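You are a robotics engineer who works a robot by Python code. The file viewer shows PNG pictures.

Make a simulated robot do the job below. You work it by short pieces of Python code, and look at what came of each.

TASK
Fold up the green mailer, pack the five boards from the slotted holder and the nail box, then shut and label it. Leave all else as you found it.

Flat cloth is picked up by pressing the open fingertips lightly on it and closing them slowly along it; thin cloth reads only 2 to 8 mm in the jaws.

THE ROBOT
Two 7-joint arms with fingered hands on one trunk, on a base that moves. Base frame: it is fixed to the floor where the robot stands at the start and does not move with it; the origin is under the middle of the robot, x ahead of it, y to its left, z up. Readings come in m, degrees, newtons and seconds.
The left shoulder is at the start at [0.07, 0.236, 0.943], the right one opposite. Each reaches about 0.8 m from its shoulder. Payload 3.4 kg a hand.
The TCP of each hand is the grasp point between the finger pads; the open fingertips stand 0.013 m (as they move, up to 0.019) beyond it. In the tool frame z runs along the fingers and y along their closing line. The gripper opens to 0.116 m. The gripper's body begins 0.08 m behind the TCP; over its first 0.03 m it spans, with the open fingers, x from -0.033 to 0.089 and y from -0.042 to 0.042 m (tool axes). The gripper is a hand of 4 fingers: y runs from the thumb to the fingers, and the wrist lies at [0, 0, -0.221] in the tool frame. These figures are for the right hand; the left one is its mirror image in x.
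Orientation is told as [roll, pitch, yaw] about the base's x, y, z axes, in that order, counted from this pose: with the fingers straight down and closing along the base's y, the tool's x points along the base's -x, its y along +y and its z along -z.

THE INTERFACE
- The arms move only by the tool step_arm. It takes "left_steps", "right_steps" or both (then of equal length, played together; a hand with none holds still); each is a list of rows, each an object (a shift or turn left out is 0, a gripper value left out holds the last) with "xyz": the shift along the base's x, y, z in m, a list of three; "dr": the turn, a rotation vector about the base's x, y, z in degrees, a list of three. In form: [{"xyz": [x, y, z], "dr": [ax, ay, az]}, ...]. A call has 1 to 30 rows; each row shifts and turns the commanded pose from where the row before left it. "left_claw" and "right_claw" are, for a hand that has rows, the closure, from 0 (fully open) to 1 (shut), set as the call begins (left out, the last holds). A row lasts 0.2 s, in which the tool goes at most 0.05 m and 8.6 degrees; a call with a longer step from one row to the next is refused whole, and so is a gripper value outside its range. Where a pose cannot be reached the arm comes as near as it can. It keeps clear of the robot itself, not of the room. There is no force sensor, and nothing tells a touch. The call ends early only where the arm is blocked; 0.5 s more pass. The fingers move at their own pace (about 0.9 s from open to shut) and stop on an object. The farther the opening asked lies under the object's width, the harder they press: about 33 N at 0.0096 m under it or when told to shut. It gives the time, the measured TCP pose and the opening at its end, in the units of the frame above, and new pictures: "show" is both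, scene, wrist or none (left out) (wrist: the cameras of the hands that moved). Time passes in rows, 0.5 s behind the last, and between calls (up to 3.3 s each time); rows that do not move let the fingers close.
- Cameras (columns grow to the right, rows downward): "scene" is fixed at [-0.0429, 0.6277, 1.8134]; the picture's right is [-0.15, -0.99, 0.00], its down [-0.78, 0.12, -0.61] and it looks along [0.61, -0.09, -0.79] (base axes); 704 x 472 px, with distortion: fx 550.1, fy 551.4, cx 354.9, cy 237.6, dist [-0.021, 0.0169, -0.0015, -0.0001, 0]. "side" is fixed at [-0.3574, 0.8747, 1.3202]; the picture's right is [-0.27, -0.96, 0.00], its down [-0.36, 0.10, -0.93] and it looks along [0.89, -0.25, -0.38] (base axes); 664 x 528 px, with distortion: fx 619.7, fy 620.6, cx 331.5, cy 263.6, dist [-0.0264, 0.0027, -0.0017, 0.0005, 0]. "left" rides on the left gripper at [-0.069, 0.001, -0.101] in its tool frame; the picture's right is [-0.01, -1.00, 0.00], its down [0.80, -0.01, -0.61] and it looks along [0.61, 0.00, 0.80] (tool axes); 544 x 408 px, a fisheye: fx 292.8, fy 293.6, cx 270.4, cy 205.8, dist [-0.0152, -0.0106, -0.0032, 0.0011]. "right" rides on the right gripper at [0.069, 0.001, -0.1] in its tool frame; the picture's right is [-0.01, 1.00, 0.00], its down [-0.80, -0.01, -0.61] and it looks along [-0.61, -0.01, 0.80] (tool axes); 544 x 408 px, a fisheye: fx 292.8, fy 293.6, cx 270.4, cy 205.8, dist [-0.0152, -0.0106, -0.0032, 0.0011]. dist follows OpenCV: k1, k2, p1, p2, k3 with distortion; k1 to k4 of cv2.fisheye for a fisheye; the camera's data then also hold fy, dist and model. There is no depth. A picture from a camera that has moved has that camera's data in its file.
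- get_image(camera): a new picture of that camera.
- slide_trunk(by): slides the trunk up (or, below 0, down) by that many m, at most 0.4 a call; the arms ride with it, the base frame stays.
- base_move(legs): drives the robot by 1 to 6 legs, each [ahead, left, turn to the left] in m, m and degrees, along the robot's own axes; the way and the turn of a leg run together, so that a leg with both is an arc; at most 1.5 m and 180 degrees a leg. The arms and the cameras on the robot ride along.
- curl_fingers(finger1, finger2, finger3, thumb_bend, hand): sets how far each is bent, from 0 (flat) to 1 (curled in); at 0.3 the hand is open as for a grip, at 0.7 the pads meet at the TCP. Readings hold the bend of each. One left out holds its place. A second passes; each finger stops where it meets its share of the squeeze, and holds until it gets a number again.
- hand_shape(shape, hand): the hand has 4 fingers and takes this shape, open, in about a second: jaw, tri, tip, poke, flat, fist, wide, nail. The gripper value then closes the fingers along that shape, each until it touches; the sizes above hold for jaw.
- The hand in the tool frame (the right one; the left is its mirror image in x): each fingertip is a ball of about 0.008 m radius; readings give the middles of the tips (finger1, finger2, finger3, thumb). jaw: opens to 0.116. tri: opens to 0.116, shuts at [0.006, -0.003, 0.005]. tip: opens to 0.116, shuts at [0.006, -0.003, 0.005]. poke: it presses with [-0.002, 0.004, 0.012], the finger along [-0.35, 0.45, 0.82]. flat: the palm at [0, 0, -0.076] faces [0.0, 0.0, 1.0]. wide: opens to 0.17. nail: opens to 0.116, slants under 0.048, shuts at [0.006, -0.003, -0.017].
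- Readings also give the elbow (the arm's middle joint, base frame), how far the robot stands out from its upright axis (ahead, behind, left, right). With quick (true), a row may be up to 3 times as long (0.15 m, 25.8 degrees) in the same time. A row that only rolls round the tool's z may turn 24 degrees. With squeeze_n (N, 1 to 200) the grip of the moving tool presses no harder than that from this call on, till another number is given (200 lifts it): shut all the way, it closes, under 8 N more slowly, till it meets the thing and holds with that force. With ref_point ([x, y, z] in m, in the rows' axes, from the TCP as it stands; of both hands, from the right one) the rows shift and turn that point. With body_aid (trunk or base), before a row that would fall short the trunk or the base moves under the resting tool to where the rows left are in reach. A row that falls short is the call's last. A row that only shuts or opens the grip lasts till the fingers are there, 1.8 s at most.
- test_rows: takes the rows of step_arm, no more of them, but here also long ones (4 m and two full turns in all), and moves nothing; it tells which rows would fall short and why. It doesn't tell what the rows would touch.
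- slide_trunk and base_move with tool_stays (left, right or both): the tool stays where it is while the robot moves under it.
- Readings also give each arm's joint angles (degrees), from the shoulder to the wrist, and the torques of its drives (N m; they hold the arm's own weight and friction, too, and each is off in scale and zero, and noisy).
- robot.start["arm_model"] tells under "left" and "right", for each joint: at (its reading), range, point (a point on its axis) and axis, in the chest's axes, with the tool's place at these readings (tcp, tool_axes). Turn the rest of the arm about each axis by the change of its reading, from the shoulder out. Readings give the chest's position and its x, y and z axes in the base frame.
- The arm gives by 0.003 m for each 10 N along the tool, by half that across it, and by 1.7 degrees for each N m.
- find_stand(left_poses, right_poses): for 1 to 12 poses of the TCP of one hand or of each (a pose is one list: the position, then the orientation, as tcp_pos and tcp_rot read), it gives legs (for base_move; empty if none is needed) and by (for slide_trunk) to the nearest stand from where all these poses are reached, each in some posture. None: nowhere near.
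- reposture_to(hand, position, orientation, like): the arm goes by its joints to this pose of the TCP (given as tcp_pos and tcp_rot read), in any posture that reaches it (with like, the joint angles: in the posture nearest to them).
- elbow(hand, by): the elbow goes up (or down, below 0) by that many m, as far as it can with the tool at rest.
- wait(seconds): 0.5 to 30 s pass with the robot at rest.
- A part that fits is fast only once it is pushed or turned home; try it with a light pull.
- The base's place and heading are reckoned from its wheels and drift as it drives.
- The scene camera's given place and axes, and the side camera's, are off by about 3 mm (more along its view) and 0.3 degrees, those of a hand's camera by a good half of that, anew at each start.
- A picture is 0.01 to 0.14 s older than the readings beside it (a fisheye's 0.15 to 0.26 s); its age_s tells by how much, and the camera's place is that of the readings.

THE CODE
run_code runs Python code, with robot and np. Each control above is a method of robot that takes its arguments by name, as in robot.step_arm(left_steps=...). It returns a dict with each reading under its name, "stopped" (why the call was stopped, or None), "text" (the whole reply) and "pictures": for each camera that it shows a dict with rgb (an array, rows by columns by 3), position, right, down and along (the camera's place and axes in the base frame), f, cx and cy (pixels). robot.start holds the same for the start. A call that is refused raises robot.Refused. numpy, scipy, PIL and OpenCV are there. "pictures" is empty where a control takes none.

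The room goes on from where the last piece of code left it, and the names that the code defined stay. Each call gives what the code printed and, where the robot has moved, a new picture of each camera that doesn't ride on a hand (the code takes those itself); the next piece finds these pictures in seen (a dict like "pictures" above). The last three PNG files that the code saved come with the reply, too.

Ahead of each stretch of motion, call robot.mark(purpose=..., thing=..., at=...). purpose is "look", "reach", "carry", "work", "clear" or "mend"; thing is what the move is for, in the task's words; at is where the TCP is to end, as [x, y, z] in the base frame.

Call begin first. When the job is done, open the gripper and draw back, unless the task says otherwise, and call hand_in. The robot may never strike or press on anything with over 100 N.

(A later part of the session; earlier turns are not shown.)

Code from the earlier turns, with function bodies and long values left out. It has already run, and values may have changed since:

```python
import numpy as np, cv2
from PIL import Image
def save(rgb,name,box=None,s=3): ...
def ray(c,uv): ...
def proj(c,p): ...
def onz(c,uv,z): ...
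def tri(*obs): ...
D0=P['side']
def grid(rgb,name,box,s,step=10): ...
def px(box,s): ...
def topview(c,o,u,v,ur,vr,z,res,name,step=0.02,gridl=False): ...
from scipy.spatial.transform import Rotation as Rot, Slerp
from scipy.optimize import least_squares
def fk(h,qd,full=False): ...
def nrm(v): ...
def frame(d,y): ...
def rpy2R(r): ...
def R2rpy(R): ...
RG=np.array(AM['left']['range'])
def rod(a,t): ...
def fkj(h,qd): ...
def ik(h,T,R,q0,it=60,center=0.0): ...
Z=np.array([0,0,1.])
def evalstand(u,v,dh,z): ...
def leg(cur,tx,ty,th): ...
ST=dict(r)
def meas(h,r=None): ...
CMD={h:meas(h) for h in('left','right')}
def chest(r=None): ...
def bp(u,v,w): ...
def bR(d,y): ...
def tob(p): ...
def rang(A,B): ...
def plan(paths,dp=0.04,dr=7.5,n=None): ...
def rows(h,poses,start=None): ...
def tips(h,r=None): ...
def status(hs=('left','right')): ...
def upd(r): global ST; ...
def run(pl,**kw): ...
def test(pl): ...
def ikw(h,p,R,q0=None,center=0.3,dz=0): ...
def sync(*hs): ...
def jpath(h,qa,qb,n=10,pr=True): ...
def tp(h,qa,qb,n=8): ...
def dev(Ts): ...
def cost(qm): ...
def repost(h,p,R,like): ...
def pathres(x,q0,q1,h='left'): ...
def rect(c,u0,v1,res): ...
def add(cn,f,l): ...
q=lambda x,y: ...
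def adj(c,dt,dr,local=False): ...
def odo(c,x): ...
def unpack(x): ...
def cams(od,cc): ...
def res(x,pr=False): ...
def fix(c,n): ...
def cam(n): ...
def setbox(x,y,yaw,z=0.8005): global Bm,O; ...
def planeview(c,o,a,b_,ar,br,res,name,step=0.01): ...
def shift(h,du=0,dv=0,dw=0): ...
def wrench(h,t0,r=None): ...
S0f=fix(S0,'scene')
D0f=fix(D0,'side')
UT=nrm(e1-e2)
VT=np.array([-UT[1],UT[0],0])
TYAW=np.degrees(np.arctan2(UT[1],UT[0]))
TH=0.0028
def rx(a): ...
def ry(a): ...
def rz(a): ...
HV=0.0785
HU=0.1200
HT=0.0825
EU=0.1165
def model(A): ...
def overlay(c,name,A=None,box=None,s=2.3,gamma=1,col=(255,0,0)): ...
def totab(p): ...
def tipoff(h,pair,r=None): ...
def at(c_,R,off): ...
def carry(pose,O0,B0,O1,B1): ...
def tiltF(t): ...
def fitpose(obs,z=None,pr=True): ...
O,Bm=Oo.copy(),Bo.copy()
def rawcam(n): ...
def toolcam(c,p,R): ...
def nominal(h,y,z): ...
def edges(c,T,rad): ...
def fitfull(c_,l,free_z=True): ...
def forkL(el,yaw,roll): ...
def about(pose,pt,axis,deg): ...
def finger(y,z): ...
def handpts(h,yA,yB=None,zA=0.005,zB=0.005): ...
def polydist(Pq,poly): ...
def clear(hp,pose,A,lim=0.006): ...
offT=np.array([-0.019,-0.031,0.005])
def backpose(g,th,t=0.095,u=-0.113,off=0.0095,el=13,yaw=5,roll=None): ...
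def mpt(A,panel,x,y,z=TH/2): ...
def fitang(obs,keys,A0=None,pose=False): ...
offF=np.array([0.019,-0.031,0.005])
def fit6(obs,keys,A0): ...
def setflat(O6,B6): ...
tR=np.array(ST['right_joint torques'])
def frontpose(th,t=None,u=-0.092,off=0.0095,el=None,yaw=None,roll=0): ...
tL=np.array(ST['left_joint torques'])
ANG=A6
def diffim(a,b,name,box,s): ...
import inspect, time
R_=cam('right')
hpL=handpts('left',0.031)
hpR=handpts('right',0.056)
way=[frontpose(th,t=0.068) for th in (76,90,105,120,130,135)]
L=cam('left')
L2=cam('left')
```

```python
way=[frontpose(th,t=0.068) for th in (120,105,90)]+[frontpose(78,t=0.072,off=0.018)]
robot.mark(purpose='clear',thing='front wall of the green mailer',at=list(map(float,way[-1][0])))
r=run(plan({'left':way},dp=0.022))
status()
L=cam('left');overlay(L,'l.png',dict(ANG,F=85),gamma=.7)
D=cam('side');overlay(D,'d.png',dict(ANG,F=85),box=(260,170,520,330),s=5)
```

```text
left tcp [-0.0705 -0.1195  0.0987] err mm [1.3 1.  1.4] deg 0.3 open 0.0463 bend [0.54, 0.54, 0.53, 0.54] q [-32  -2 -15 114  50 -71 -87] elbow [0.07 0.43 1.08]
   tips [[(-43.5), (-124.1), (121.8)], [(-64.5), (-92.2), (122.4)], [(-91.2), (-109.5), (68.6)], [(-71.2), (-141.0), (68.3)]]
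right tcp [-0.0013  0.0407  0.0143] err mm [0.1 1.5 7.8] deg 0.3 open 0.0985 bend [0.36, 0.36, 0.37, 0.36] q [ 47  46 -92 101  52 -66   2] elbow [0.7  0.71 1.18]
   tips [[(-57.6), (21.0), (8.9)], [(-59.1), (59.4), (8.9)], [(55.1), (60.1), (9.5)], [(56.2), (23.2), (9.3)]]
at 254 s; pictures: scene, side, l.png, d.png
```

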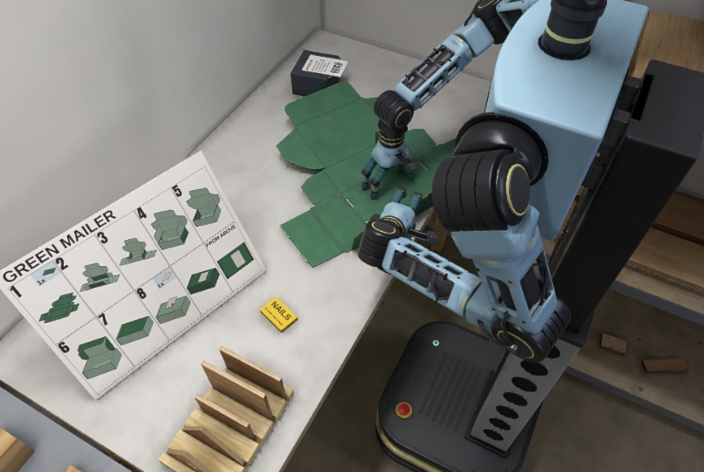

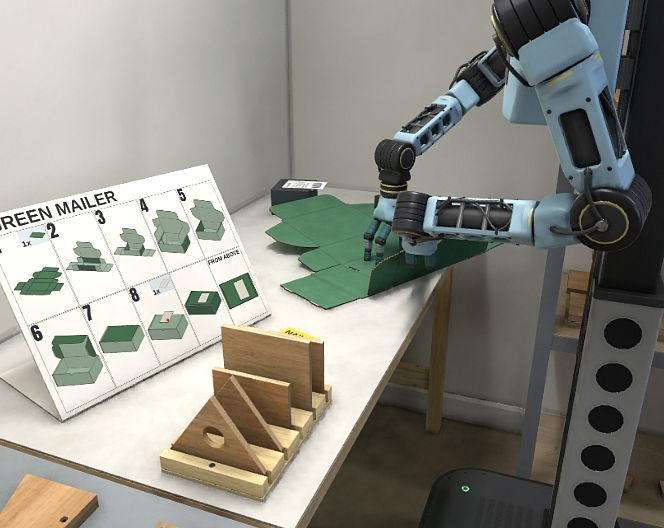

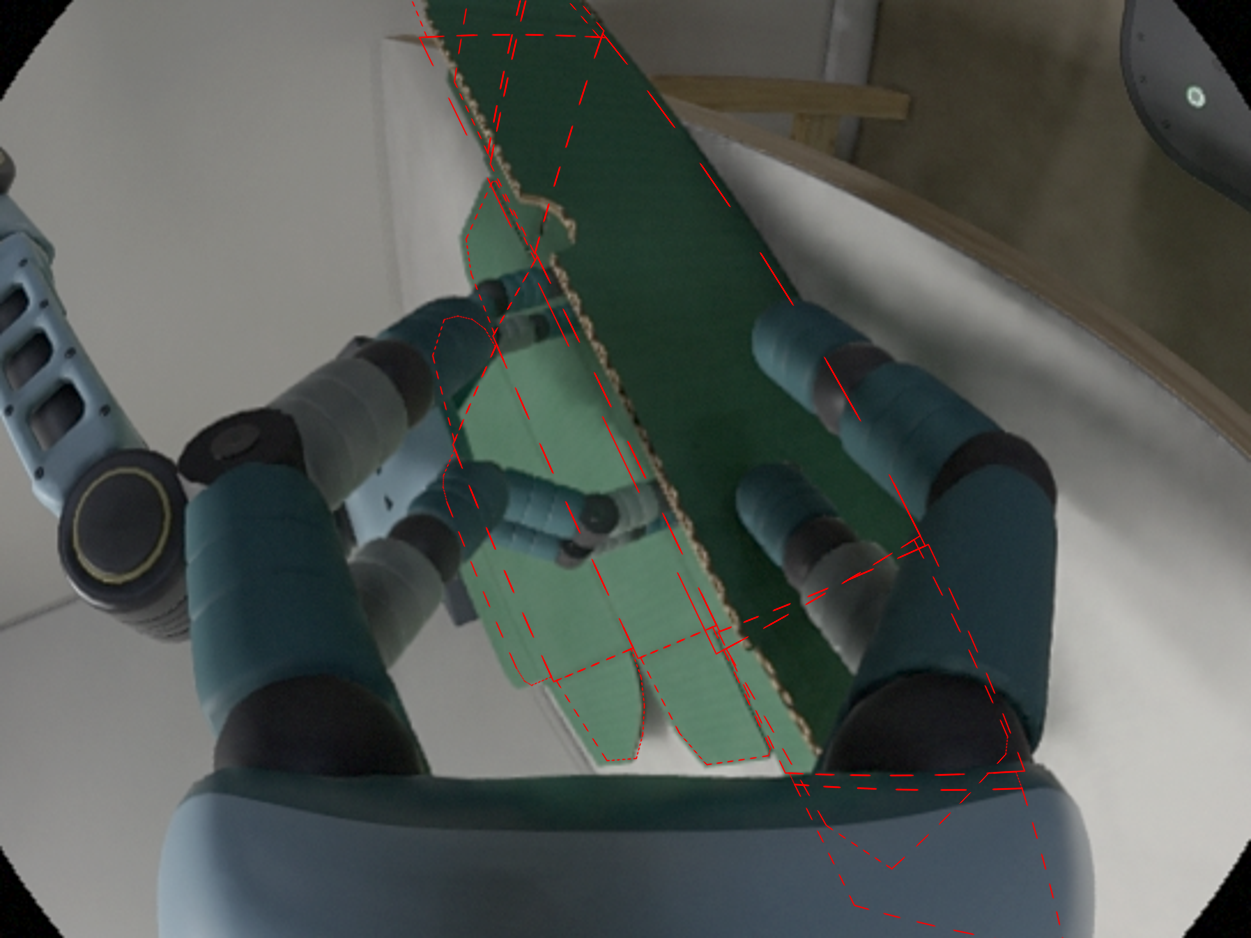

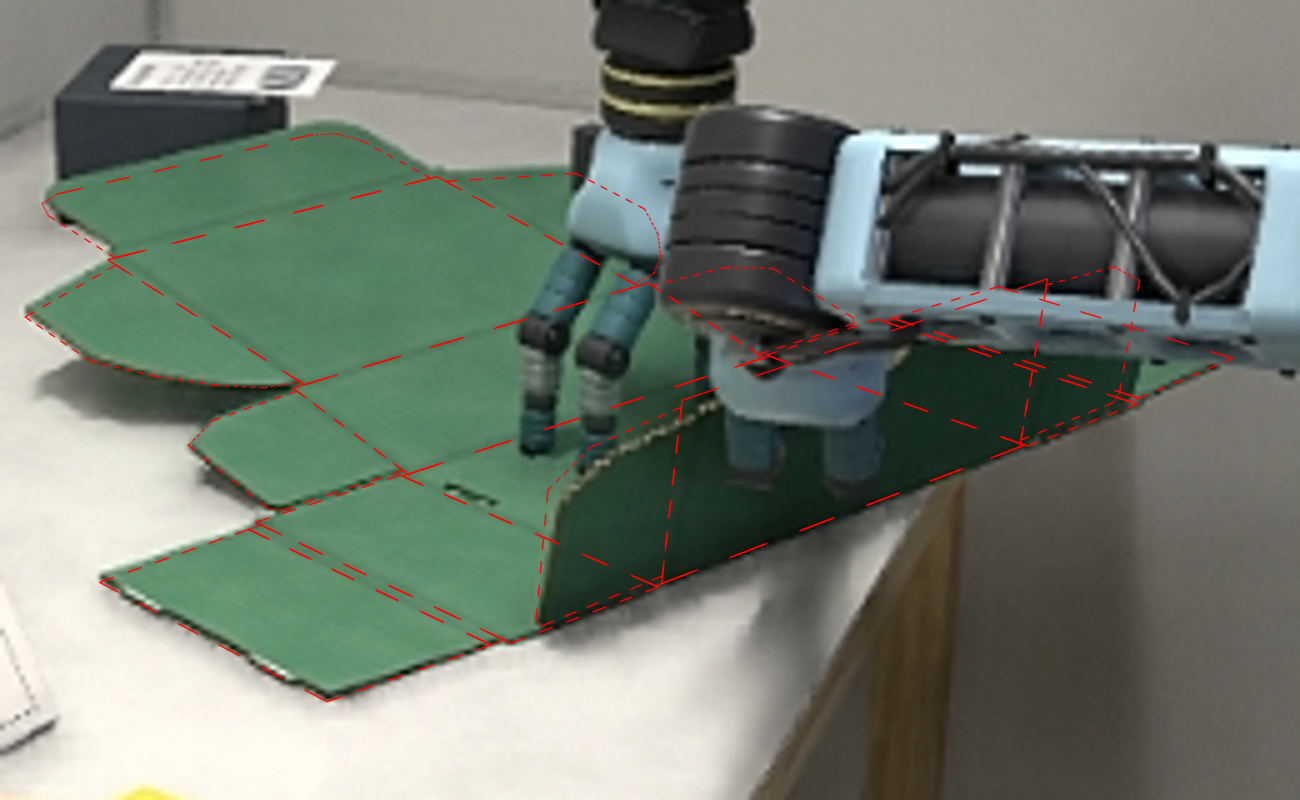

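```python
A,dx=fitang([(L,q(556,258),'F',(-0.012,-0.161,0.0014)),(L,q(741,640),'F',(-0.1165,-0.161,0.0014)),(L,q(452,48),'F',(0.1165,-0.161,0.0014))],['F'])
overlay(L,'l.png',dict(ANG,F=78),gamma=.7)
overlay(D,'d.png',dict(ANG,F=78),box=(260,170,520,330),s=5)
```

```text
{'F': np.float64(78.8)} [] res [ -2.4   3.2  -1.9   2.6 -12.  -13. ]
at 254 s; pictures: l.png, d.png
```

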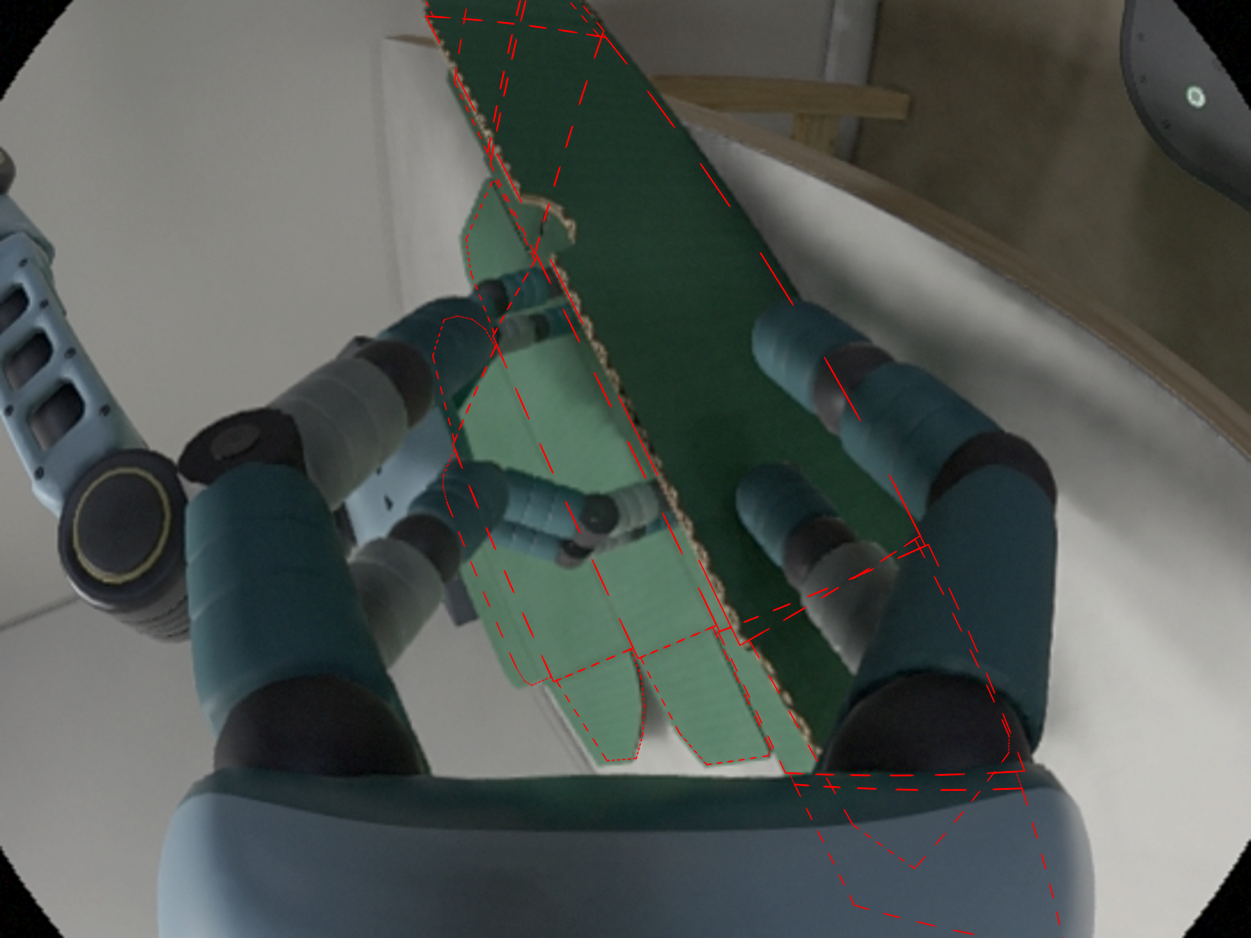

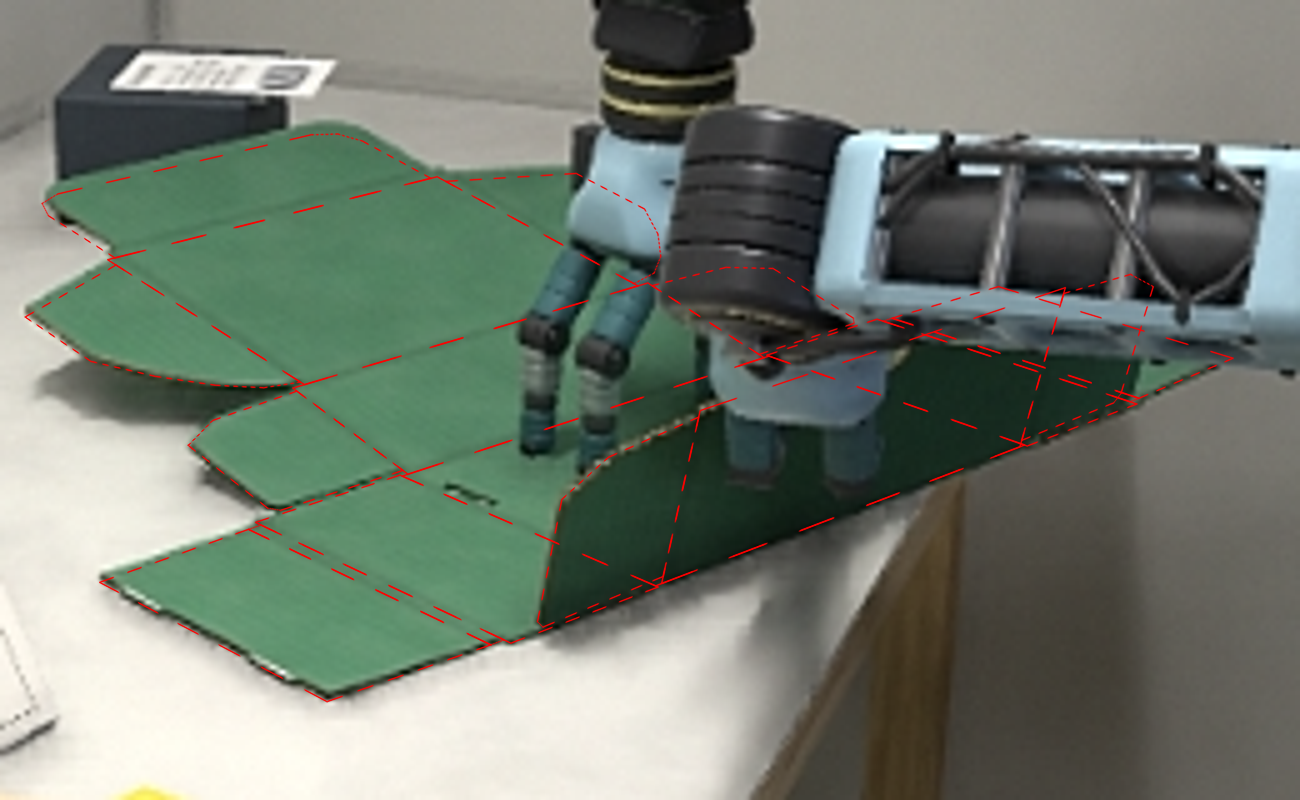

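```python
ANG.update(F=78.5,tuck=9)
def forkR(el,yaw,roll,flip=False):
    """right hand pointing left; yaw>0: wrist toward the front; roll about +u like the back wall"""
    d=np.array([-np.cos(np.radians(el))*np.cos(np.radians(yaw)),np.cos(np.radians(el))*np.sin(np.radians(yaw)),-np.sin(np.radians(el))])
    return Bm@Rot.from_rotvec(-d*np.radians(roll)).as_matrix()@frame(d,(0,0,-1 if flip else 1))
def backR(th,t=0.095,u=0.113,off=0.0095,el=None,yaw=0,roll=None,flip=False):
    c_=np.array([0,HV,TH/2])+rx(th)@np.array([u,t,-off])
    if roll is None: roll=np.interp(th,[12,30,60,90,135],[4,14,34,58,100])
    if el is None: el=np.interp(th,[12,30,60,135],[27,22,12,8])
    o=np.array([-0.019,0.031,0.005]) if flip else np.array([0.019,-0.031,0.005])
    return at(c_,forkR(el,yaw,roll,flip),o)
def chain(h,poses,dz=0,q0=None,show=True,center=0.05):
    q_=np.array(ST[h+'_joint angles'] if q0 is None else q0,float);out=[]
    for P in poses:
        q_,e,el,wr=ikw(h,P[0],P[1],q_,center,dz);out.append(q_)
        if show: print('  ',tob(P[0]).round(3),np.round(q_).astype(int),np.round(e,3),'elbow',el.round(2),'wrist',wr.round(2))
    return out
hpR6=handpts('right',0.031)
for flip in (False,True):
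    print('flip',flip)
    ths=(13,30,45,60,75,90,105,120,133)
    for th in ths: print(th,clear(hpR6,backR(th,flip=flip),dict(ANG,B=th,lid=min(0,112-th))))
    pl=plan({'right':[(bp(0.08,0.06,0.13),CMD['right'][1]),backR(13,u=0.2,off=-0.03,flip=flip)]},n=8)
    chain('right',pl['right'][1::2]+[backR(th,flip=flip) for th in ths],dz=-0.12)
```

```text
flip False
13 lid/thtip 1, dR/f3prox -8
30 lid/thtip 1, dR/f3prox -11
45 lid/thtip 1, dR/f3prox -7
60 lid/thtip 1, dR/thtip 0
75 lid/thtip 1, dR/thtip 0
90 lid/thtip 1, dR/body -1
105 lid/thtip 1, dR/thtip 0
120 lid/thtip -1, dR/thtip -2
133 lid/thtip -4, dR/thtip -5
   [0.065 0.056 0.107] [ 66  73 -80 132  76 -85  -3] 0.0 elbow [0.78 0.65 1.16] wrist [0.54 0.83 1.13]
   [0.111 0.094 0.117] [ 62  96 -78 131  89 -60 -30] 0.0 elbow [0.8  0.56 1.21] wrist [0.65 0.81 1.13]
   [0.15  0.137 0.1  ] [ 63 102 -92 113 130 -43 -82] 0.0 elbow [0.8  0.52 1.21] wrist [0.77 0.79 1.07]
   [0.19  0.181 0.083] [  74   91 -116   81  164  -62 -130] 0.061 elbow [0.8  0.57 1.18] wrist [0.88 0.79 0.98]
   [0.103 0.19  0.045] [  16   77  -52   82  164  -50 -121] 0.0 elbow [0.79 0.59 1.13] wrist [0.81 0.84 0.94]
   [0.105 0.176 0.075] [ -13   75  -17   87  159  -53 -127] 0.0 elbow [0.79 0.56 1.12] wrist [0.81 0.82 0.96]
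   [0.107 0.157 0.098] [ -29   63    8   92  146  -60 -129] 0.0 elbow [0.77 0.52 1.08] wrist [0.81 0.8  0.96]
   [0.11  0.133 0.115] [ -33   51   19   97  137  -66 -133] 0.0 elbow [0.75 0.49 1.05] wrist [0.8  0.77 0.96]
   [0.111 0.103 0.126] [ -36   41   27  104  128  -71 -140] 0.0 elbow [0.72 0.46 1.03] wrist [0.79 0.75 0.97]
   [0.112 0.072 0.129] [ -38   30   33  110  121  -77 -148] 0.0 elbow [0.68 0.43 1.  ] wrist [0.78 0.72 0.97]
   [0.113 0.039 0.124] [ -38   18   37  114  115  -85 -161] 0.0 elbow [0.63 0.42 0.99] wrist [0.76 0.69 0.96]
   [0.115 0.01  0.11 ] [ -30    0   45  116  102 -102 -172] 0.008 elbow [0.55 0.43 0.95] wrist [0.75 0.66 0.94]
   [ 0.116 -0.013  0.092] [ -23  -11   53  115   94 -114 -172] 0.063 elbow [0.5  0.46 0.94] wrist [0.74 0.64 0.92]
flip True
13 lid/f2tip 1, dR/f1prox -8
30 lid/f2tip 1, dR/f1prox -11
45 lid/f2tip 1, dR/f1prox -7
60 lid/f2tip 1, dR/f2tip 0
75 lid/f2tip 1, dR/f2tip 0
90 lid/f2tip 1, dR/body -1
105 lid/f2tip 1, dR/f2tip 0
120 lid/f2tip -1, dR/f2tip -2
133 lid/f2tip -4, dR/f2tip -5
   [0.094 0.076 0.124] [ 65  78 -74 122  93 -86   0] 0.0 elbow [0.79 0.63 1.17] wrist [0.6  0.87 1.14]
   [0.126 0.111 0.11 ] [ 59  80 -76  96 119 -84  13] 0.0 elbow [0.79 0.62 1.17] wrist [0.73 0.91 1.09]
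   [0.158 0.146 0.097] [ 49  83 -77  80 147 -78  30] 0.0 elbow [0.8  0.6  1.17] wrist [0.84 0.87 1.02]
   [0.19  0.181 0.083] [ 48  91 -90  80 164 -62  50] 0.064 elbow [0.8  0.57 1.18] wrist [0.88 0.79 0.98]
   [0.103 0.19  0.045] [ 16  77 -52  82 164 -50  59] 0.0 elbow [0.79 0.59 1.13] wrist [0.81 0.84 0.94]
   [0.105 0.176 0.075] [-13  75 -18  87 159 -53  53] 0.0 elbow [0.79 0.56 1.12] wrist [0.81 0.82 0.96]
   [0.107 0.157 0.098] [-29  64   7  92 147 -59  51] 0.0 elbow [0.78 0.52 1.09] wrist [0.81 0.8  0.96]
   [0.11  0.133 0.115] [-34  52  19  97 139 -65  46] 0.0 elbow [0.75 0.49 1.05] wrist [0.8  0.77 0.96]
   [0.111 0.103 0.126] [-38  43  27 104 131 -69  39] 0.0 elbow [0.73 0.46 1.03] wrist [0.79 0.75 0.97]
   [0.112 0.072 0.129] [-41  34  31 110 125 -73  29] 0.0 elbow [0.69 0.43 1.02] wrist [0.78 0.72 0.97]
   [0.113 0.039 0.124] [-43  25  34 114 121 -78  15] 0.0 elbow [0.66 0.41 1.01] wrist [0.76 0.69 0.96]
   [0.115 0.01  0.11 ] [-45  17  35 116 117 -82  -1] 0.0 elbow [0.63 0.39 1.  ] wrist [0.75 0.66 0.94]
   [ 0.116 -0.013  0.092] [-46  13  35 115 115 -85 -18] 0.0 elbow [0.61 0.38 1.  ] wrist [0.74 0.64 0.92]
at 254 s; pictures: none, as the robot has not moved
```

```python
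def drawtab(c,name,segs,box=None,s=2):
    im=Image.fromarray(np.asarray(c['rgb']).astype(np.uint8));box=box or (0,0,im.width,im.height);im=im.crop(box);im=np.array(im.resize((int(im.width*s),int(im.height*s)),Image.BICUBIC))
    for a,b in segs:
        q_=np.linspace(a,b,21);W_=q_[:,:1]*UT+q_[:,1:2]*VT+q_[:,2:]*Z;uv=(proj(c,W_)+.5-box[:2])*s
        for i in range(0,20,2): cv2.line(im,tuple(np.int32(uv[i]*8)),tuple(np.int32(uv[i+1]*8)),(255,0,0),1,cv2.LINE_AA,3)
    Image.fromarray(im).save(name)
segs=[((0.62,0.51,0),(0.62,0.51,1.6))]+[((0.62,0.51,z),(0.62,0.0,z)) for z in (0.4,0.8,1.0,1.2,1.4)]+[((0.62,0.51,z),(1.0,0.51,z)) for z in (0.4,0.8,1.0,1.2,1.4)]
drawtab(S0f,'a.png',segs);drawtab(D0f,'b.png',segs);drawtab(cam('side'),'c.png',segs)
```

```text
at 254 s; pictures: a.png, b.png, c.png
```

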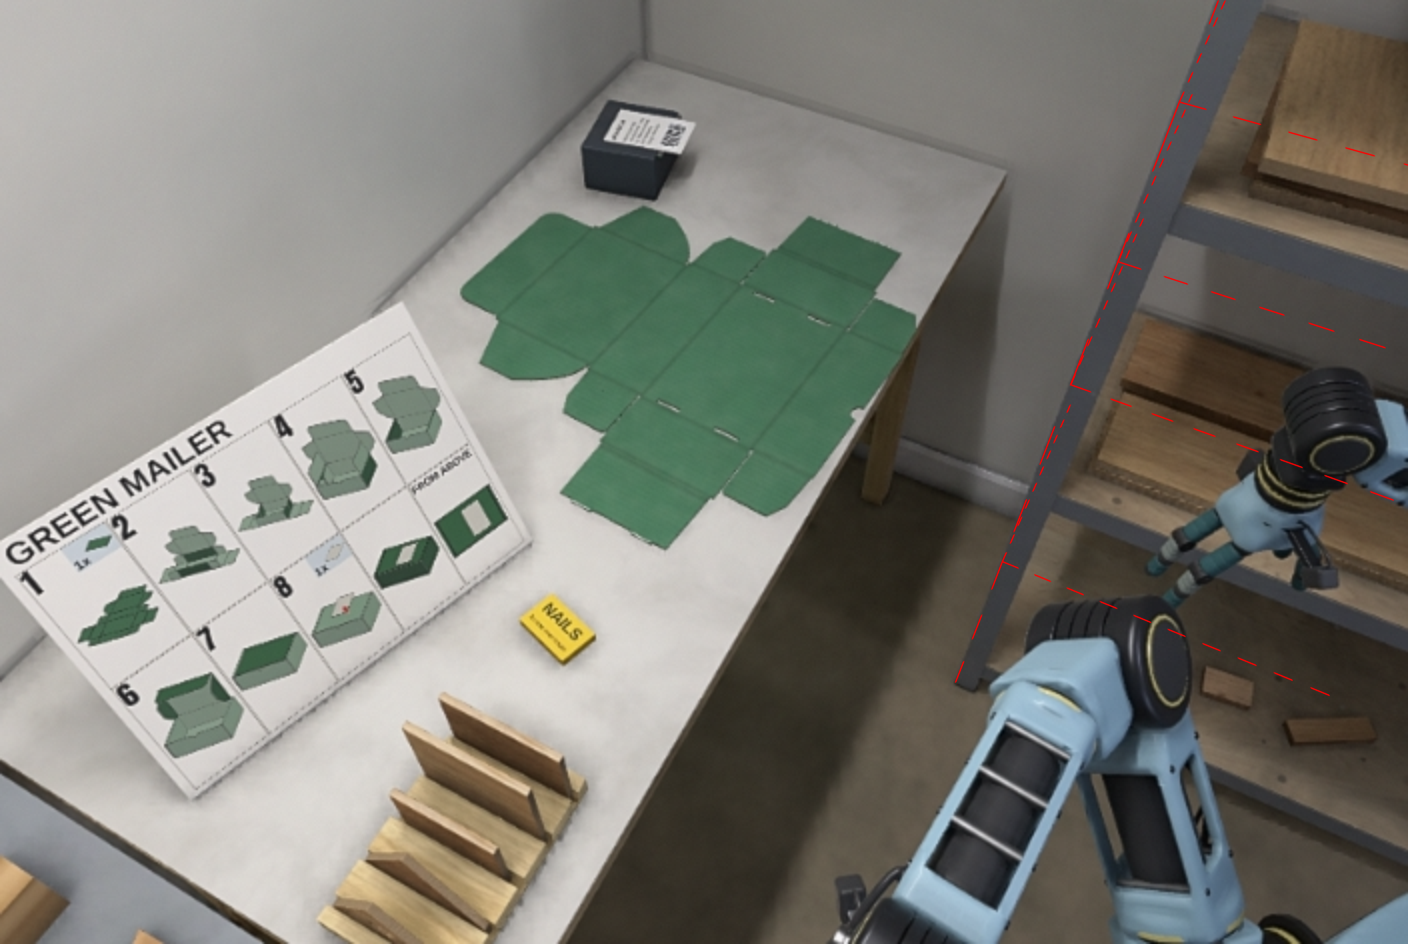

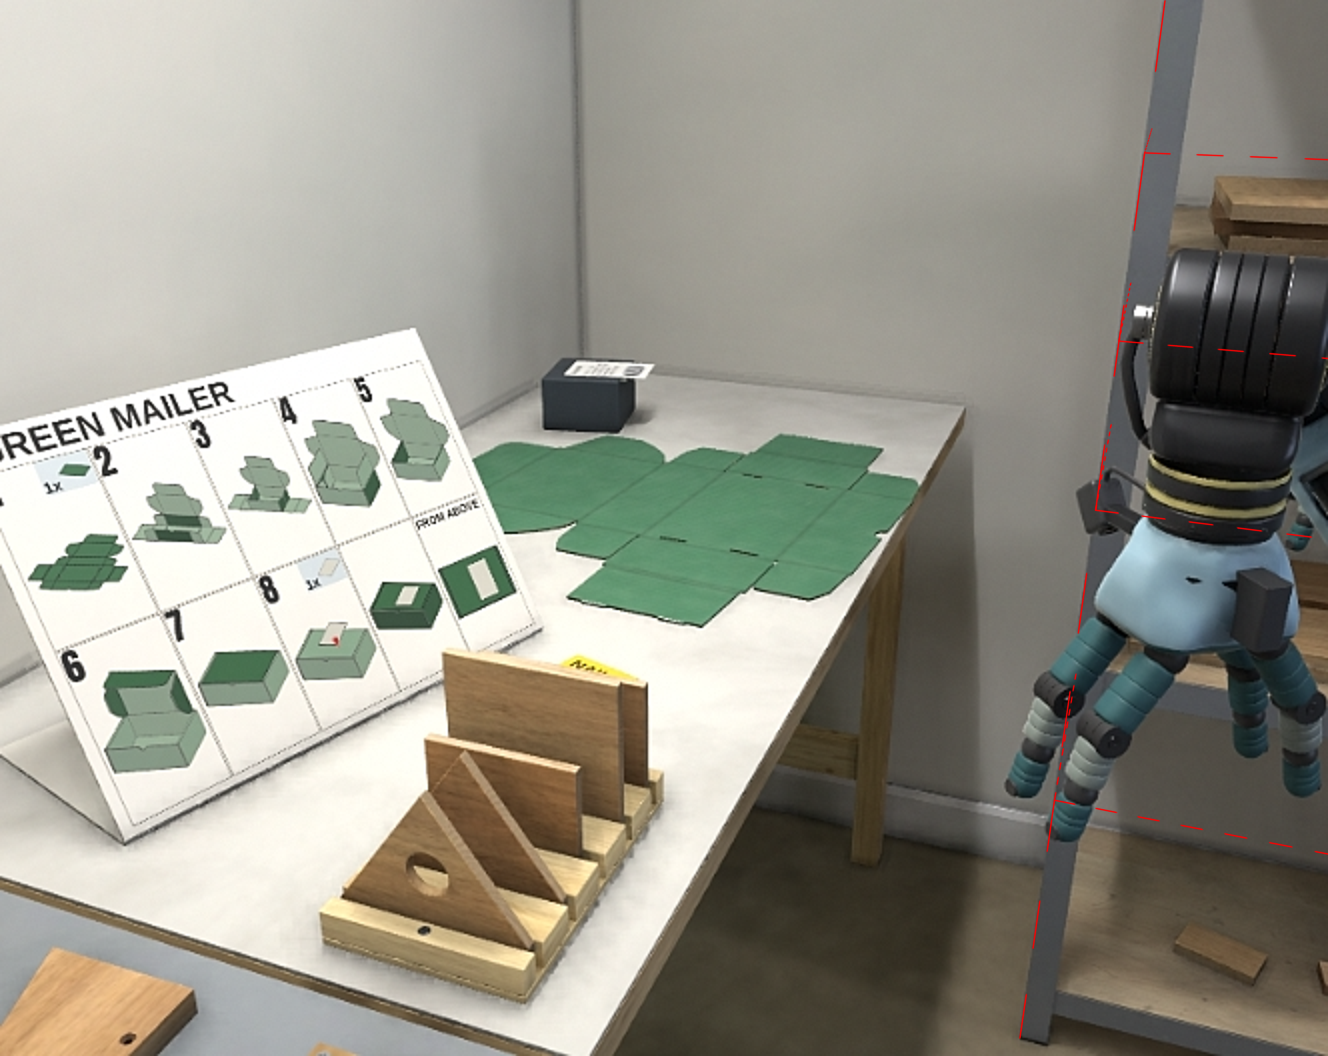

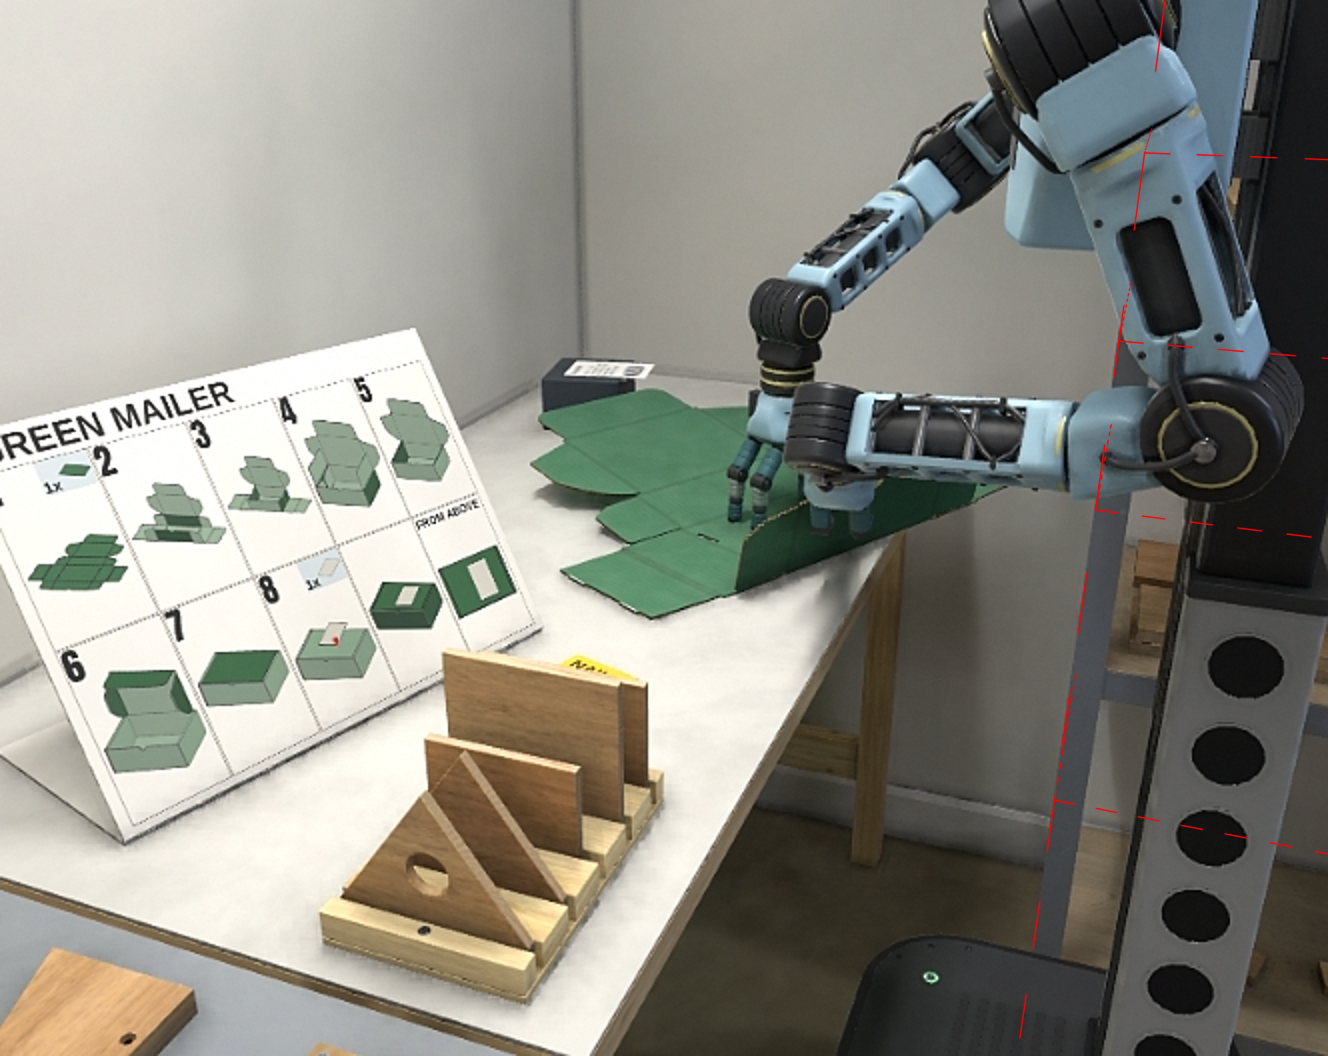

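```python
chain('left',[frontpose(th,t=0.068) for th in (90,105,120,135)],center=0)
chain('left',[frontpose(th,t=0.068) for th in (90,105,120,135)],center=0.02)
c,C=chest();print(c,totab(c))
for h in ('left','right'):
    T,RT,ps,J=fkj(h,ST[h+'_joint angles']);print(h,[totab(C@p+c).round(3).tolist() for p in ps])
def swivel(h,P,dz=0,branch=-1,n=24):
    """all postures for a pose, by where the elbow stands"""
    c,C=chest();c=c+dz*Z;T=C.T@(P[0]-c);R=C.T@P[1];ps0=fkj(h,ST[h+'_joint angles'])[2];sh=ps0[1];w=T+R@np.array([0,0,-.221])
    ax=nrm(w-sh);e1=nrm(-Z+ax*ax[2]);e2=np.cross(ax,e1);out=[];sg=1 if h=='left' else -1
    for a in np.arange(-60,151,15):
        dirn=np.cos(np.radians(a))*e1+sg*np.sin(np.radians(a))*e2;nn=np.cross(ax,dirn)
        def f(x):
            t,r,ps,J=fkj(h,x);e=ps[3]-sh;e=nrm(e-ax*(e@ax));return np.r_[T-t,Rot.from_matrix(R@r.T).as_rotvec()*0.2,0.1*(e-dirn)]
        best=None
        for q5 in (-100,0,100):
          for q7 in (-100,100):
            x0=np.array([20,40,sg*a*0.8,90,q5,70*branch,q7],float);lo=RG[:,0].copy();hi=RG[:,1].copy()
            if branch<0: hi[5]=0
            else: lo[5]=0
            s=least_squares(f,x0,bounds=(lo,hi),max_nfev=40,x_scale=50)
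            if best is None or s.cost<best.cost: best=s
            if best.cost<1e-6: break
          if best.cost<1e-6: break
        if best.cost<2e-6: out.append((a,best.x,totab(C@fkj(h,best.x)[2][3]+c)))
    return out
t0=time.time()
for dz in (-0.12,):
  for th in (13,133):
    for br in (-1,1):
        print(dz,th,br)
        for a,q_,el in swivel('right',backR(th,flip=True),dz,br): print('    ',a,q_.round().astype(int),el.round(2))
print(time.time()-t0)
```

```text
[-0.072 -0.098  0.099] [-27  -3 -15 110  50 -72 -85] 0.0 elbow [0.08 0.45 1.07] wrist [0.15 0.74 1.01]
   [-0.073 -0.081  0.099] [-22  -4 -16 106  51 -74 -85] 0.0 elbow [0.08 0.47 1.06] wrist [0.16 0.77 1.01]
   [-0.073 -0.064  0.094] [-15  -4 -17 101  50 -77 -85] 0.0 elbow [0.08 0.5  1.05] wrist [0.17 0.79 1.01]
   [-0.073 -0.05   0.085] [ -9  -5 -18  95  49 -79 -85] 0.0 elbow [0.09 0.53 1.05] wrist [0.18 0.82 1.01]
   [-0.072 -0.098  0.099] [-26   0 -17 110  52 -70 -83] 0.0 elbow [0.07 0.46 1.06] wrist [0.15 0.74 1.01]
   [-0.073 -0.081  0.099] [-20   2 -20 106  54 -70 -82] 0.0 elbow [0.06 0.48 1.06] wrist [0.16 0.77 1.01]
   [-0.073 -0.064  0.094] [-13   3 -23 101  55 -71 -80] 0.0 elbow [0.05 0.52 1.05] wrist [0.17 0.79 1.01]
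   [-0.073 -0.05   0.085] [ -6   4 -26  95  56 -72 -80] 0.0 elbow [0.05 0.55 1.05] wrist [0.18 0.82 1.01]
[0.5259 0.2025 1.3214] [0.2917 0.4822 1.3214]
left [[0.123, 0.549, 1.322], [0.056, 0.549, 1.322], [0.06, 0.505, 1.252], [0.074, 0.428, 1.076], [0.099, 0.518, 1.037], [0.144, 0.718, 1.013], [0.191, 0.723, 0.985]]
right [[0.462, 0.551, 1.321], [0.529, 0.552, 1.321], [0.587, 0.594, 1.282], [0.704, 0.707, 1.177], [0.64, 0.763, 1.121], [0.47, 0.844, 1.037], [0.47, 0.845, 0.982]]
-0.12 13 -1
     -15 [  18    3   54   82   50 -115   78] [0.56 0.65 0.95]
     0 [  10   10   44   82   64 -107   83] [0.59 0.62 0.94]
     15 [  3  18  34  82  76 -98  87] [0.63 0.59 0.95]
     30 [ -2  27  26  82  88 -89  88] [0.66 0.57 0.96]
     45 [ -7  36  17  82 100 -80  87] [0.7  0.55 0.98]
     60 [-10  46   8  82 112 -71  85] [0.73 0.55 1.01]
     75 [-11  57  -2  82 126 -62  80] [0.76 0.55 1.05]
     90 [ -7  67 -16  82 142 -56  72] [0.78 0.57 1.08]
     105 [  9  76 -42  82 159 -51  62] [0.79 0.59 1.12]
     135 [  93   74 -147   82 -162  -51   38] [0.79 0.65 1.18]
-0.12 13 1
     -15 [  18    3   54   82 -130  115 -102] [0.56 0.65 0.95]
     0 [  10   10   44   82 -116  107  -97] [0.59 0.62 0.94]
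     15 [   3   18   34   82 -104   98  -93] [0.63 0.59 0.95]
     30 [ -2  27  26  82 -92  89 -92] [0.66 0.57 0.96]
     45 [ -7  36  17  82 -80  80 -93] [0.7  0.55 0.98]
     60 [-10  46   8  82 -68  71 -95] [0.73 0.55 1.01]
     75 [ -11   57   -2   82  -54   62 -100] [0.76 0.55 1.05]
     90 [  -7   67  -16   82  -38   56 -108] [0.78 0.57 1.08]
     105 [   8   76  -42   82  -21   51 -118] [0.79 0.59 1.12]
     120 [  55   80  -99   82   -1   49 -130] [0.79 0.61 1.15]
     135 [  93   74 -147   82   18   51 -142] [0.79 0.65 1.18]
-0.12 133 -1
     30 [ -31   -5   46  115  100 -105  -11] [0.53 0.43 0.96]
     45 [-40   5  39 115 109 -93 -14] [0.57 0.4  0.98]
     60 [-48  15  33 115 118 -82 -19] [0.62 0.38 1.01]
     75 [-55  27  29 115 128 -72 -26] [0.66 0.37 1.04]
     90 [-62  38  25 115 141 -64 -35] [0.71 0.38 1.08]
     150 [  27   98  -99  115 -153  -58  -89] [0.8  0.55 1.21]
-0.12 133 1
     30 [-31  -5  46 115 -80 105 169] [0.53 0.43 0.96]
     45 [-40   5  39 115 -71  93 166] [0.57 0.4  0.98]
     60 [-48  15  33 115 -62  82 161] [0.62 0.38 1.01]
     75 [-55  27  29 115 -52  72 154] [0.66 0.37 1.04]
     90 [-62  38  25 115 -39  64 145] [0.71 0.38 1.08]
     135 [  84  106 -147  115   10   54  105] [0.8  0.49 1.18]
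     150 [ 27  98 -99 115  27  58  91] [0.8  0.55 1.21]
20.253212451934814
at 254 s; pictures: none, as the robot has not moved
```

```python
def tabpose(u,v,yaw):
    p=u*UT+v*VT;a=yaw+TYAW
    return np.array([p[0],p[1],0.8005]),rz(a)
print(totab(O),np.degrees(np.arctan2(Bm[1,0],Bm[0,0]))-TYAW,O)
class boxat:
    def __init__(s,o,b): s.n=(o,b)
    def __enter__(s):
        global O,Bm;s.o=(O,Bm);O,Bm=s.n
    def __exit__(s,*a):
        global O,Bm;O,Bm=s.o
def chain(h,poses,dz=0,q0=None,show=True,center=0.0,every=1):
    q_=np.array(ST[h+'_joint angles'] if q0 is None else q0,float);out=[]
    for i,P in enumerate(poses):
        q_,e,el,wr=ikw(h,P[0],P[1],q_,center,dz);out.append(q_)
        if show and (i%every==every-1 or i==len(poses)-1 or e>0.002): print('  ',tob(P[0]).round(3),np.round(q_).astype(int),np.round(e,3),'elbow',el.round(2),'wrist',wr.round(2))
    return q_
def dense(w,dp=0.03,dr=7):
    sv=CMD['left'];CMD['left']=w[0];o=plan({'left':w[1:]},dp,dr)['left'];CMD['left']=sv;return o
def pinchF(u=-0.065,t=0.058,el=55,back=0):
    Rw=rx(-ANG['F']);that=Rw@np.array([0,-1,0]);nin=Rw@np.array([0,0,1]);d=np.cos(np.radians(el))*np.array([1,0,0])-np.sin(np.radians(el))*that
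    return at(np.array([u,-HV,TH/2])+t*that-back*d,bR(d,nin),np.array([0,0,.005]))
def backL(th,t=0.095,u=-0.113,off=0.0095,el=None,yaw=0,roll=None,flip=False):
    c_=np.array([0,HV,TH/2])+rx(th)@np.array([u,t,-off])
    if roll is None: roll=np.interp(th,[12,30,60,90,135],[4,14,34,58,100])
    if el is None: el=np.interp(th,[12,30,60,135],[27,20,10,8])
    return at(c_,forkL(el,yaw,roll+180*flip),np.array([0.019,0.031,0.005]) if flip else np.array([-0.019,-0.031,0.005]))
On,Bn=tabpose(0.475,0.81,15)
w1=[pinchF(back=0.035),pinchF()]
for P in plan({'left':w1})['left']: print(clear(hpL,P,ANG),end=' | ')
print();qa=chain('left',plan({'left':w1})['left'],every=4)
with boxat(On,Bn): P2=pinchF();P3=pinchF(back=0.045)
qa=chain('left',dense([pinchF(),P2,P3]),q0=qa,every=4)
with boxat(On,Bn):
  for flip in (False,True):
    print('flip',flip);ths=(13,30,45,60,75,90,105,120,133)
    mid=at((-0.17,0.05,0.13),forkL(35,0,-50 if not flip else -130),np.zeros(3))
    qb=chain('left',dense([P3,mid,backL(13,u=-0.19,off=-0.02,flip=flip),backL(13,flip=flip)]),q0=qa,every=5)
    chain('left',dense([backL(th,flip=flip) for th in ths]),q0=qb,every=4)
    for th in ths: print(th,clear(hpL,backL(th,flip=flip),dict(ANG,B=th)))
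```

```text
[0.4513 0.8108 0.8005] -28.109329255092256 [0.8533 0.3646 0.8005]
 |  |  |  |  |  |  |  |  |  | 
   [-0.079 -0.11   0.094] [-29 -10 -16 116  31 -81 -55] 0.0 elbow [0.11 0.44 1.07] wrist [0.17 0.74 1.04]
   [-0.086 -0.099  0.091] [-22 -19 -15 112  16 -94 -29] 0.0 elbow [0.15 0.48 1.07] wrist [0.19 0.78 1.07]
   [-0.068 -0.091  0.062] [-19 -22 -15 103  12 -91 -24] 0.0 elbow [0.16 0.49 1.08] wrist [0.22 0.79 1.04]
   [-0.005 -0.098  0.062] [-39 -23 -28 109   0 -64   0] 0.0 elbow [0.18 0.41 1.11] wrist [0.27 0.69 1.04]
   [ 0.02  -0.125  0.098] [-55 -21 -39 117 -16 -51  20] 0.0 elbow [0.17 0.36 1.16] wrist [0.3  0.62 1.08]
flip False
   [-0.158  0.027  0.125] [-26   3 -19 120  39 -66 -10] 0.0 elbow [0.05 0.45 1.06] wrist [0.15 0.74 1.06]
   [-0.175  0.116  0.102] [ -9  11 -16 101  64 -61 -51] 0.0 elbow [0.01 0.53 1.05] wrist [0.09 0.82 1.02]
   [-0.157  0.185  0.065] [  8   8 -17  72  77 -59 -93] 0.0 elbow [0.02 0.61 1.06] wrist [0.08 0.9  0.96]
   [-0.103  0.19   0.045] [ 15   1 -19  58  76 -55 -98] 0.0 elbow [0.06 0.65 1.06] wrist [0.14 0.92 0.94]
   [-0.109  0.15   0.103] [   3    3  -16   75   86  -58 -124] 0.0 elbow [0.05 0.59 1.05] wrist [0.12 0.87 0.96]
   [-0.112  0.086  0.128] [ -10    4  -18   90   87  -57 -149] 0.0 elbow [0.05 0.53 1.05] wrist [0.13 0.81 0.96]
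   [-0.114  0.026  0.117] [ -19    7  -22   96   90  -51 -172] 0.029 elbow [0.03 0.49 1.06] wrist [0.15 0.75 0.95]
   [-0.115  0.012  0.111] [ -21    6  -22   95   90  -51 -172] 0.061 elbow [0.04 0.48 1.06] wrist [0.15 0.73 0.94]
   [-0.115 -0.001  0.102] [ -23    5  -21   94   90  -52 -172] 0.094 elbow [0.04 0.47 1.06] wrist [0.15 0.72 0.93]
   [-0.116 -0.013  0.092] [ -25    3  -20   93   90  -53 -172] 0.129 elbow [0.05 0.46 1.06] wrist [0.15 0.71 0.92]
13 lid/thtip -0, dL/f3prox -12
30 lid/thtip -0, dL/f3prox -8
45 lid/thtip -0, dL/f3prox -5
60 lid/thtip -0, dL/thtip -1
75 lid/thtip -0, dL/thtip -1
90 lid/thtip -0, dL/thtip -1
105 lid/thtip -0, dL/thtip -1
120 lid/thtip -0, dL/thtip -1
133 lid/thtip -0, dL/thtip -1
flip True
   [-0.144 -0.     0.119] [-37 -23 -15 122  20 -77  32] 0.0 elbow [0.17 0.42 1.11] wrist [0.18 0.72 1.07]
   [-0.174  0.098  0.109] [-13 -23   8 104  38 -88  55] 0.0 elbow [0.16 0.52 1.07] wrist [0.1  0.81 1.03]
   [-0.159  0.185  0.065] [  9 -21  22  73  41 -83  72] 0.0 elbow [0.14 0.62 1.07] wrist [0.08 0.9  0.97]
   [-0.103  0.19   0.045] [ 15 -22  21  58  40 -73  69] 0.0 elbow [0.15 0.64 1.08] wrist [0.14 0.92 0.94]
   [-0.109  0.15   0.103] [  3 -23  16  75  55 -80  48] 0.0 elbow [0.16 0.59 1.07] wrist [0.12 0.87 0.96]
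   [-0.112  0.086  0.128] [-13 -23   7  90  62 -80  24] 0.0 elbow [0.16 0.52 1.07] wrist [0.13 0.81 0.96]
   [-0.114  0.026  0.117] [-24 -22   2  96  65 -77  -7] 0.0 elbow [0.16 0.47 1.08] wrist [0.15 0.75 0.95]
   [-0.116 -0.013  0.092] [-29 -20   0  92  69 -74 -33] 0.0 elbow [0.15 0.45 1.08] wrist [0.15 0.71 0.92]
13 lid/f2tip -0, dL/f1prox -12
30 lid/f2tip -0, dL/f1prox -8
45 lid/f2tip -0, dL/f1prox -5
60 lid/f2tip -0, dL/f2tip -1
75 lid/f2tip -0, dL/f2tip -1
90 lid/f2tip -0, dL/f2tip -1
105 lid/f2tip -0, dL/f2tip -1
120 lid/f2tip -0, dL/f2tip -1
133 lid/f2tip -0, dL/f2tip -1
at 254 s; pictures: none, as the robot has not moved
```

```python
PF=lambda back=0:pinchF(u=-0.082,t=0.056,el=43,back=back)
w1=[PF(0.03),PF()]
pl=plan({'left':w1},dr=8.3)
for P in pl['left']: print(clear(hpL,P,ANG),end=' | ')
print();qa=chain('left',pl['left'],every=4)
with boxat(On,Bn): P2=PF()
chain('left',dense([PF(),P2]),q0=qa,every=3)
test(pl)
robot.mark(purpose='reach',thing='front wall of the green mailer',at=list(map(float,PF()[0])))
r=run(pl,left_claw=0.6)
status(['left'])
L=cam('left');overlay(L,'l.png',gamma=.7)
```

```text
|  |  |  |  |  |  |  |  | 
   [-0.089 -0.108  0.089] [-24  -9 -12 111  38 -85 -54] 0.0 elbow [0.1  0.47 1.06] wrist [0.15 0.77 1.03]
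   [-0.107 -0.095  0.08 ] [ -12  -15   -7  100   31 -100  -27] 0.0 elbow [0.13 0.52 1.06] wrist [0.15 0.82 1.03]
   [-0.086 -0.09   0.06 ] [-12 -16  -8  95  30 -95 -27] 0.0 elbow [0.14 0.52 1.06] wrist [0.18 0.82 1.01]
   [-0.04 -0.1   0.06] [-30 -23 -12 106  23 -79 -20] 0.0 elbow [0.17 0.45 1.09] wrist [0.2  0.74 1.01]
   [ 0.005 -0.111  0.06 ] [-47 -23 -22 109  18 -54 -10] 0.0 elbow [0.17 0.39 1.13] wrist [0.25 0.66 1.01]
   [ 0.02  -0.114  0.06 ] [-51 -23 -26 108  15 -45  -6] 0.0 elbow [0.18 0.37 1.15] wrist [0.27 0.63 1.01]
every row is in reach
left fingertips at the last pose, as now bent (base frame): [[0.769, 0.402, 0.879], [0.763, 0.428, 0.852], [0.707, 0.403, 0.839], [0.712, 0.377, 0.866]]
left tcp [-0.0871 -0.089   0.0626] err mm [-1.5  1.3  3. ] deg 0.2 open 0.0461 bend [0.54, 0.54, 0.54, 0.54] q [-10  -8 -15  96  38 -91 -20] elbow [0.1  0.53 1.05]
   tips [[(-70.5), (-61.5), (78.4)], [(-96.6), (-55.5), (51.2)], [(-96.6), (-116.8), (38.7)], [(-71.6), (-122.7), (65.7)]]
at 256 s; pictures: scene, side, l.png
```

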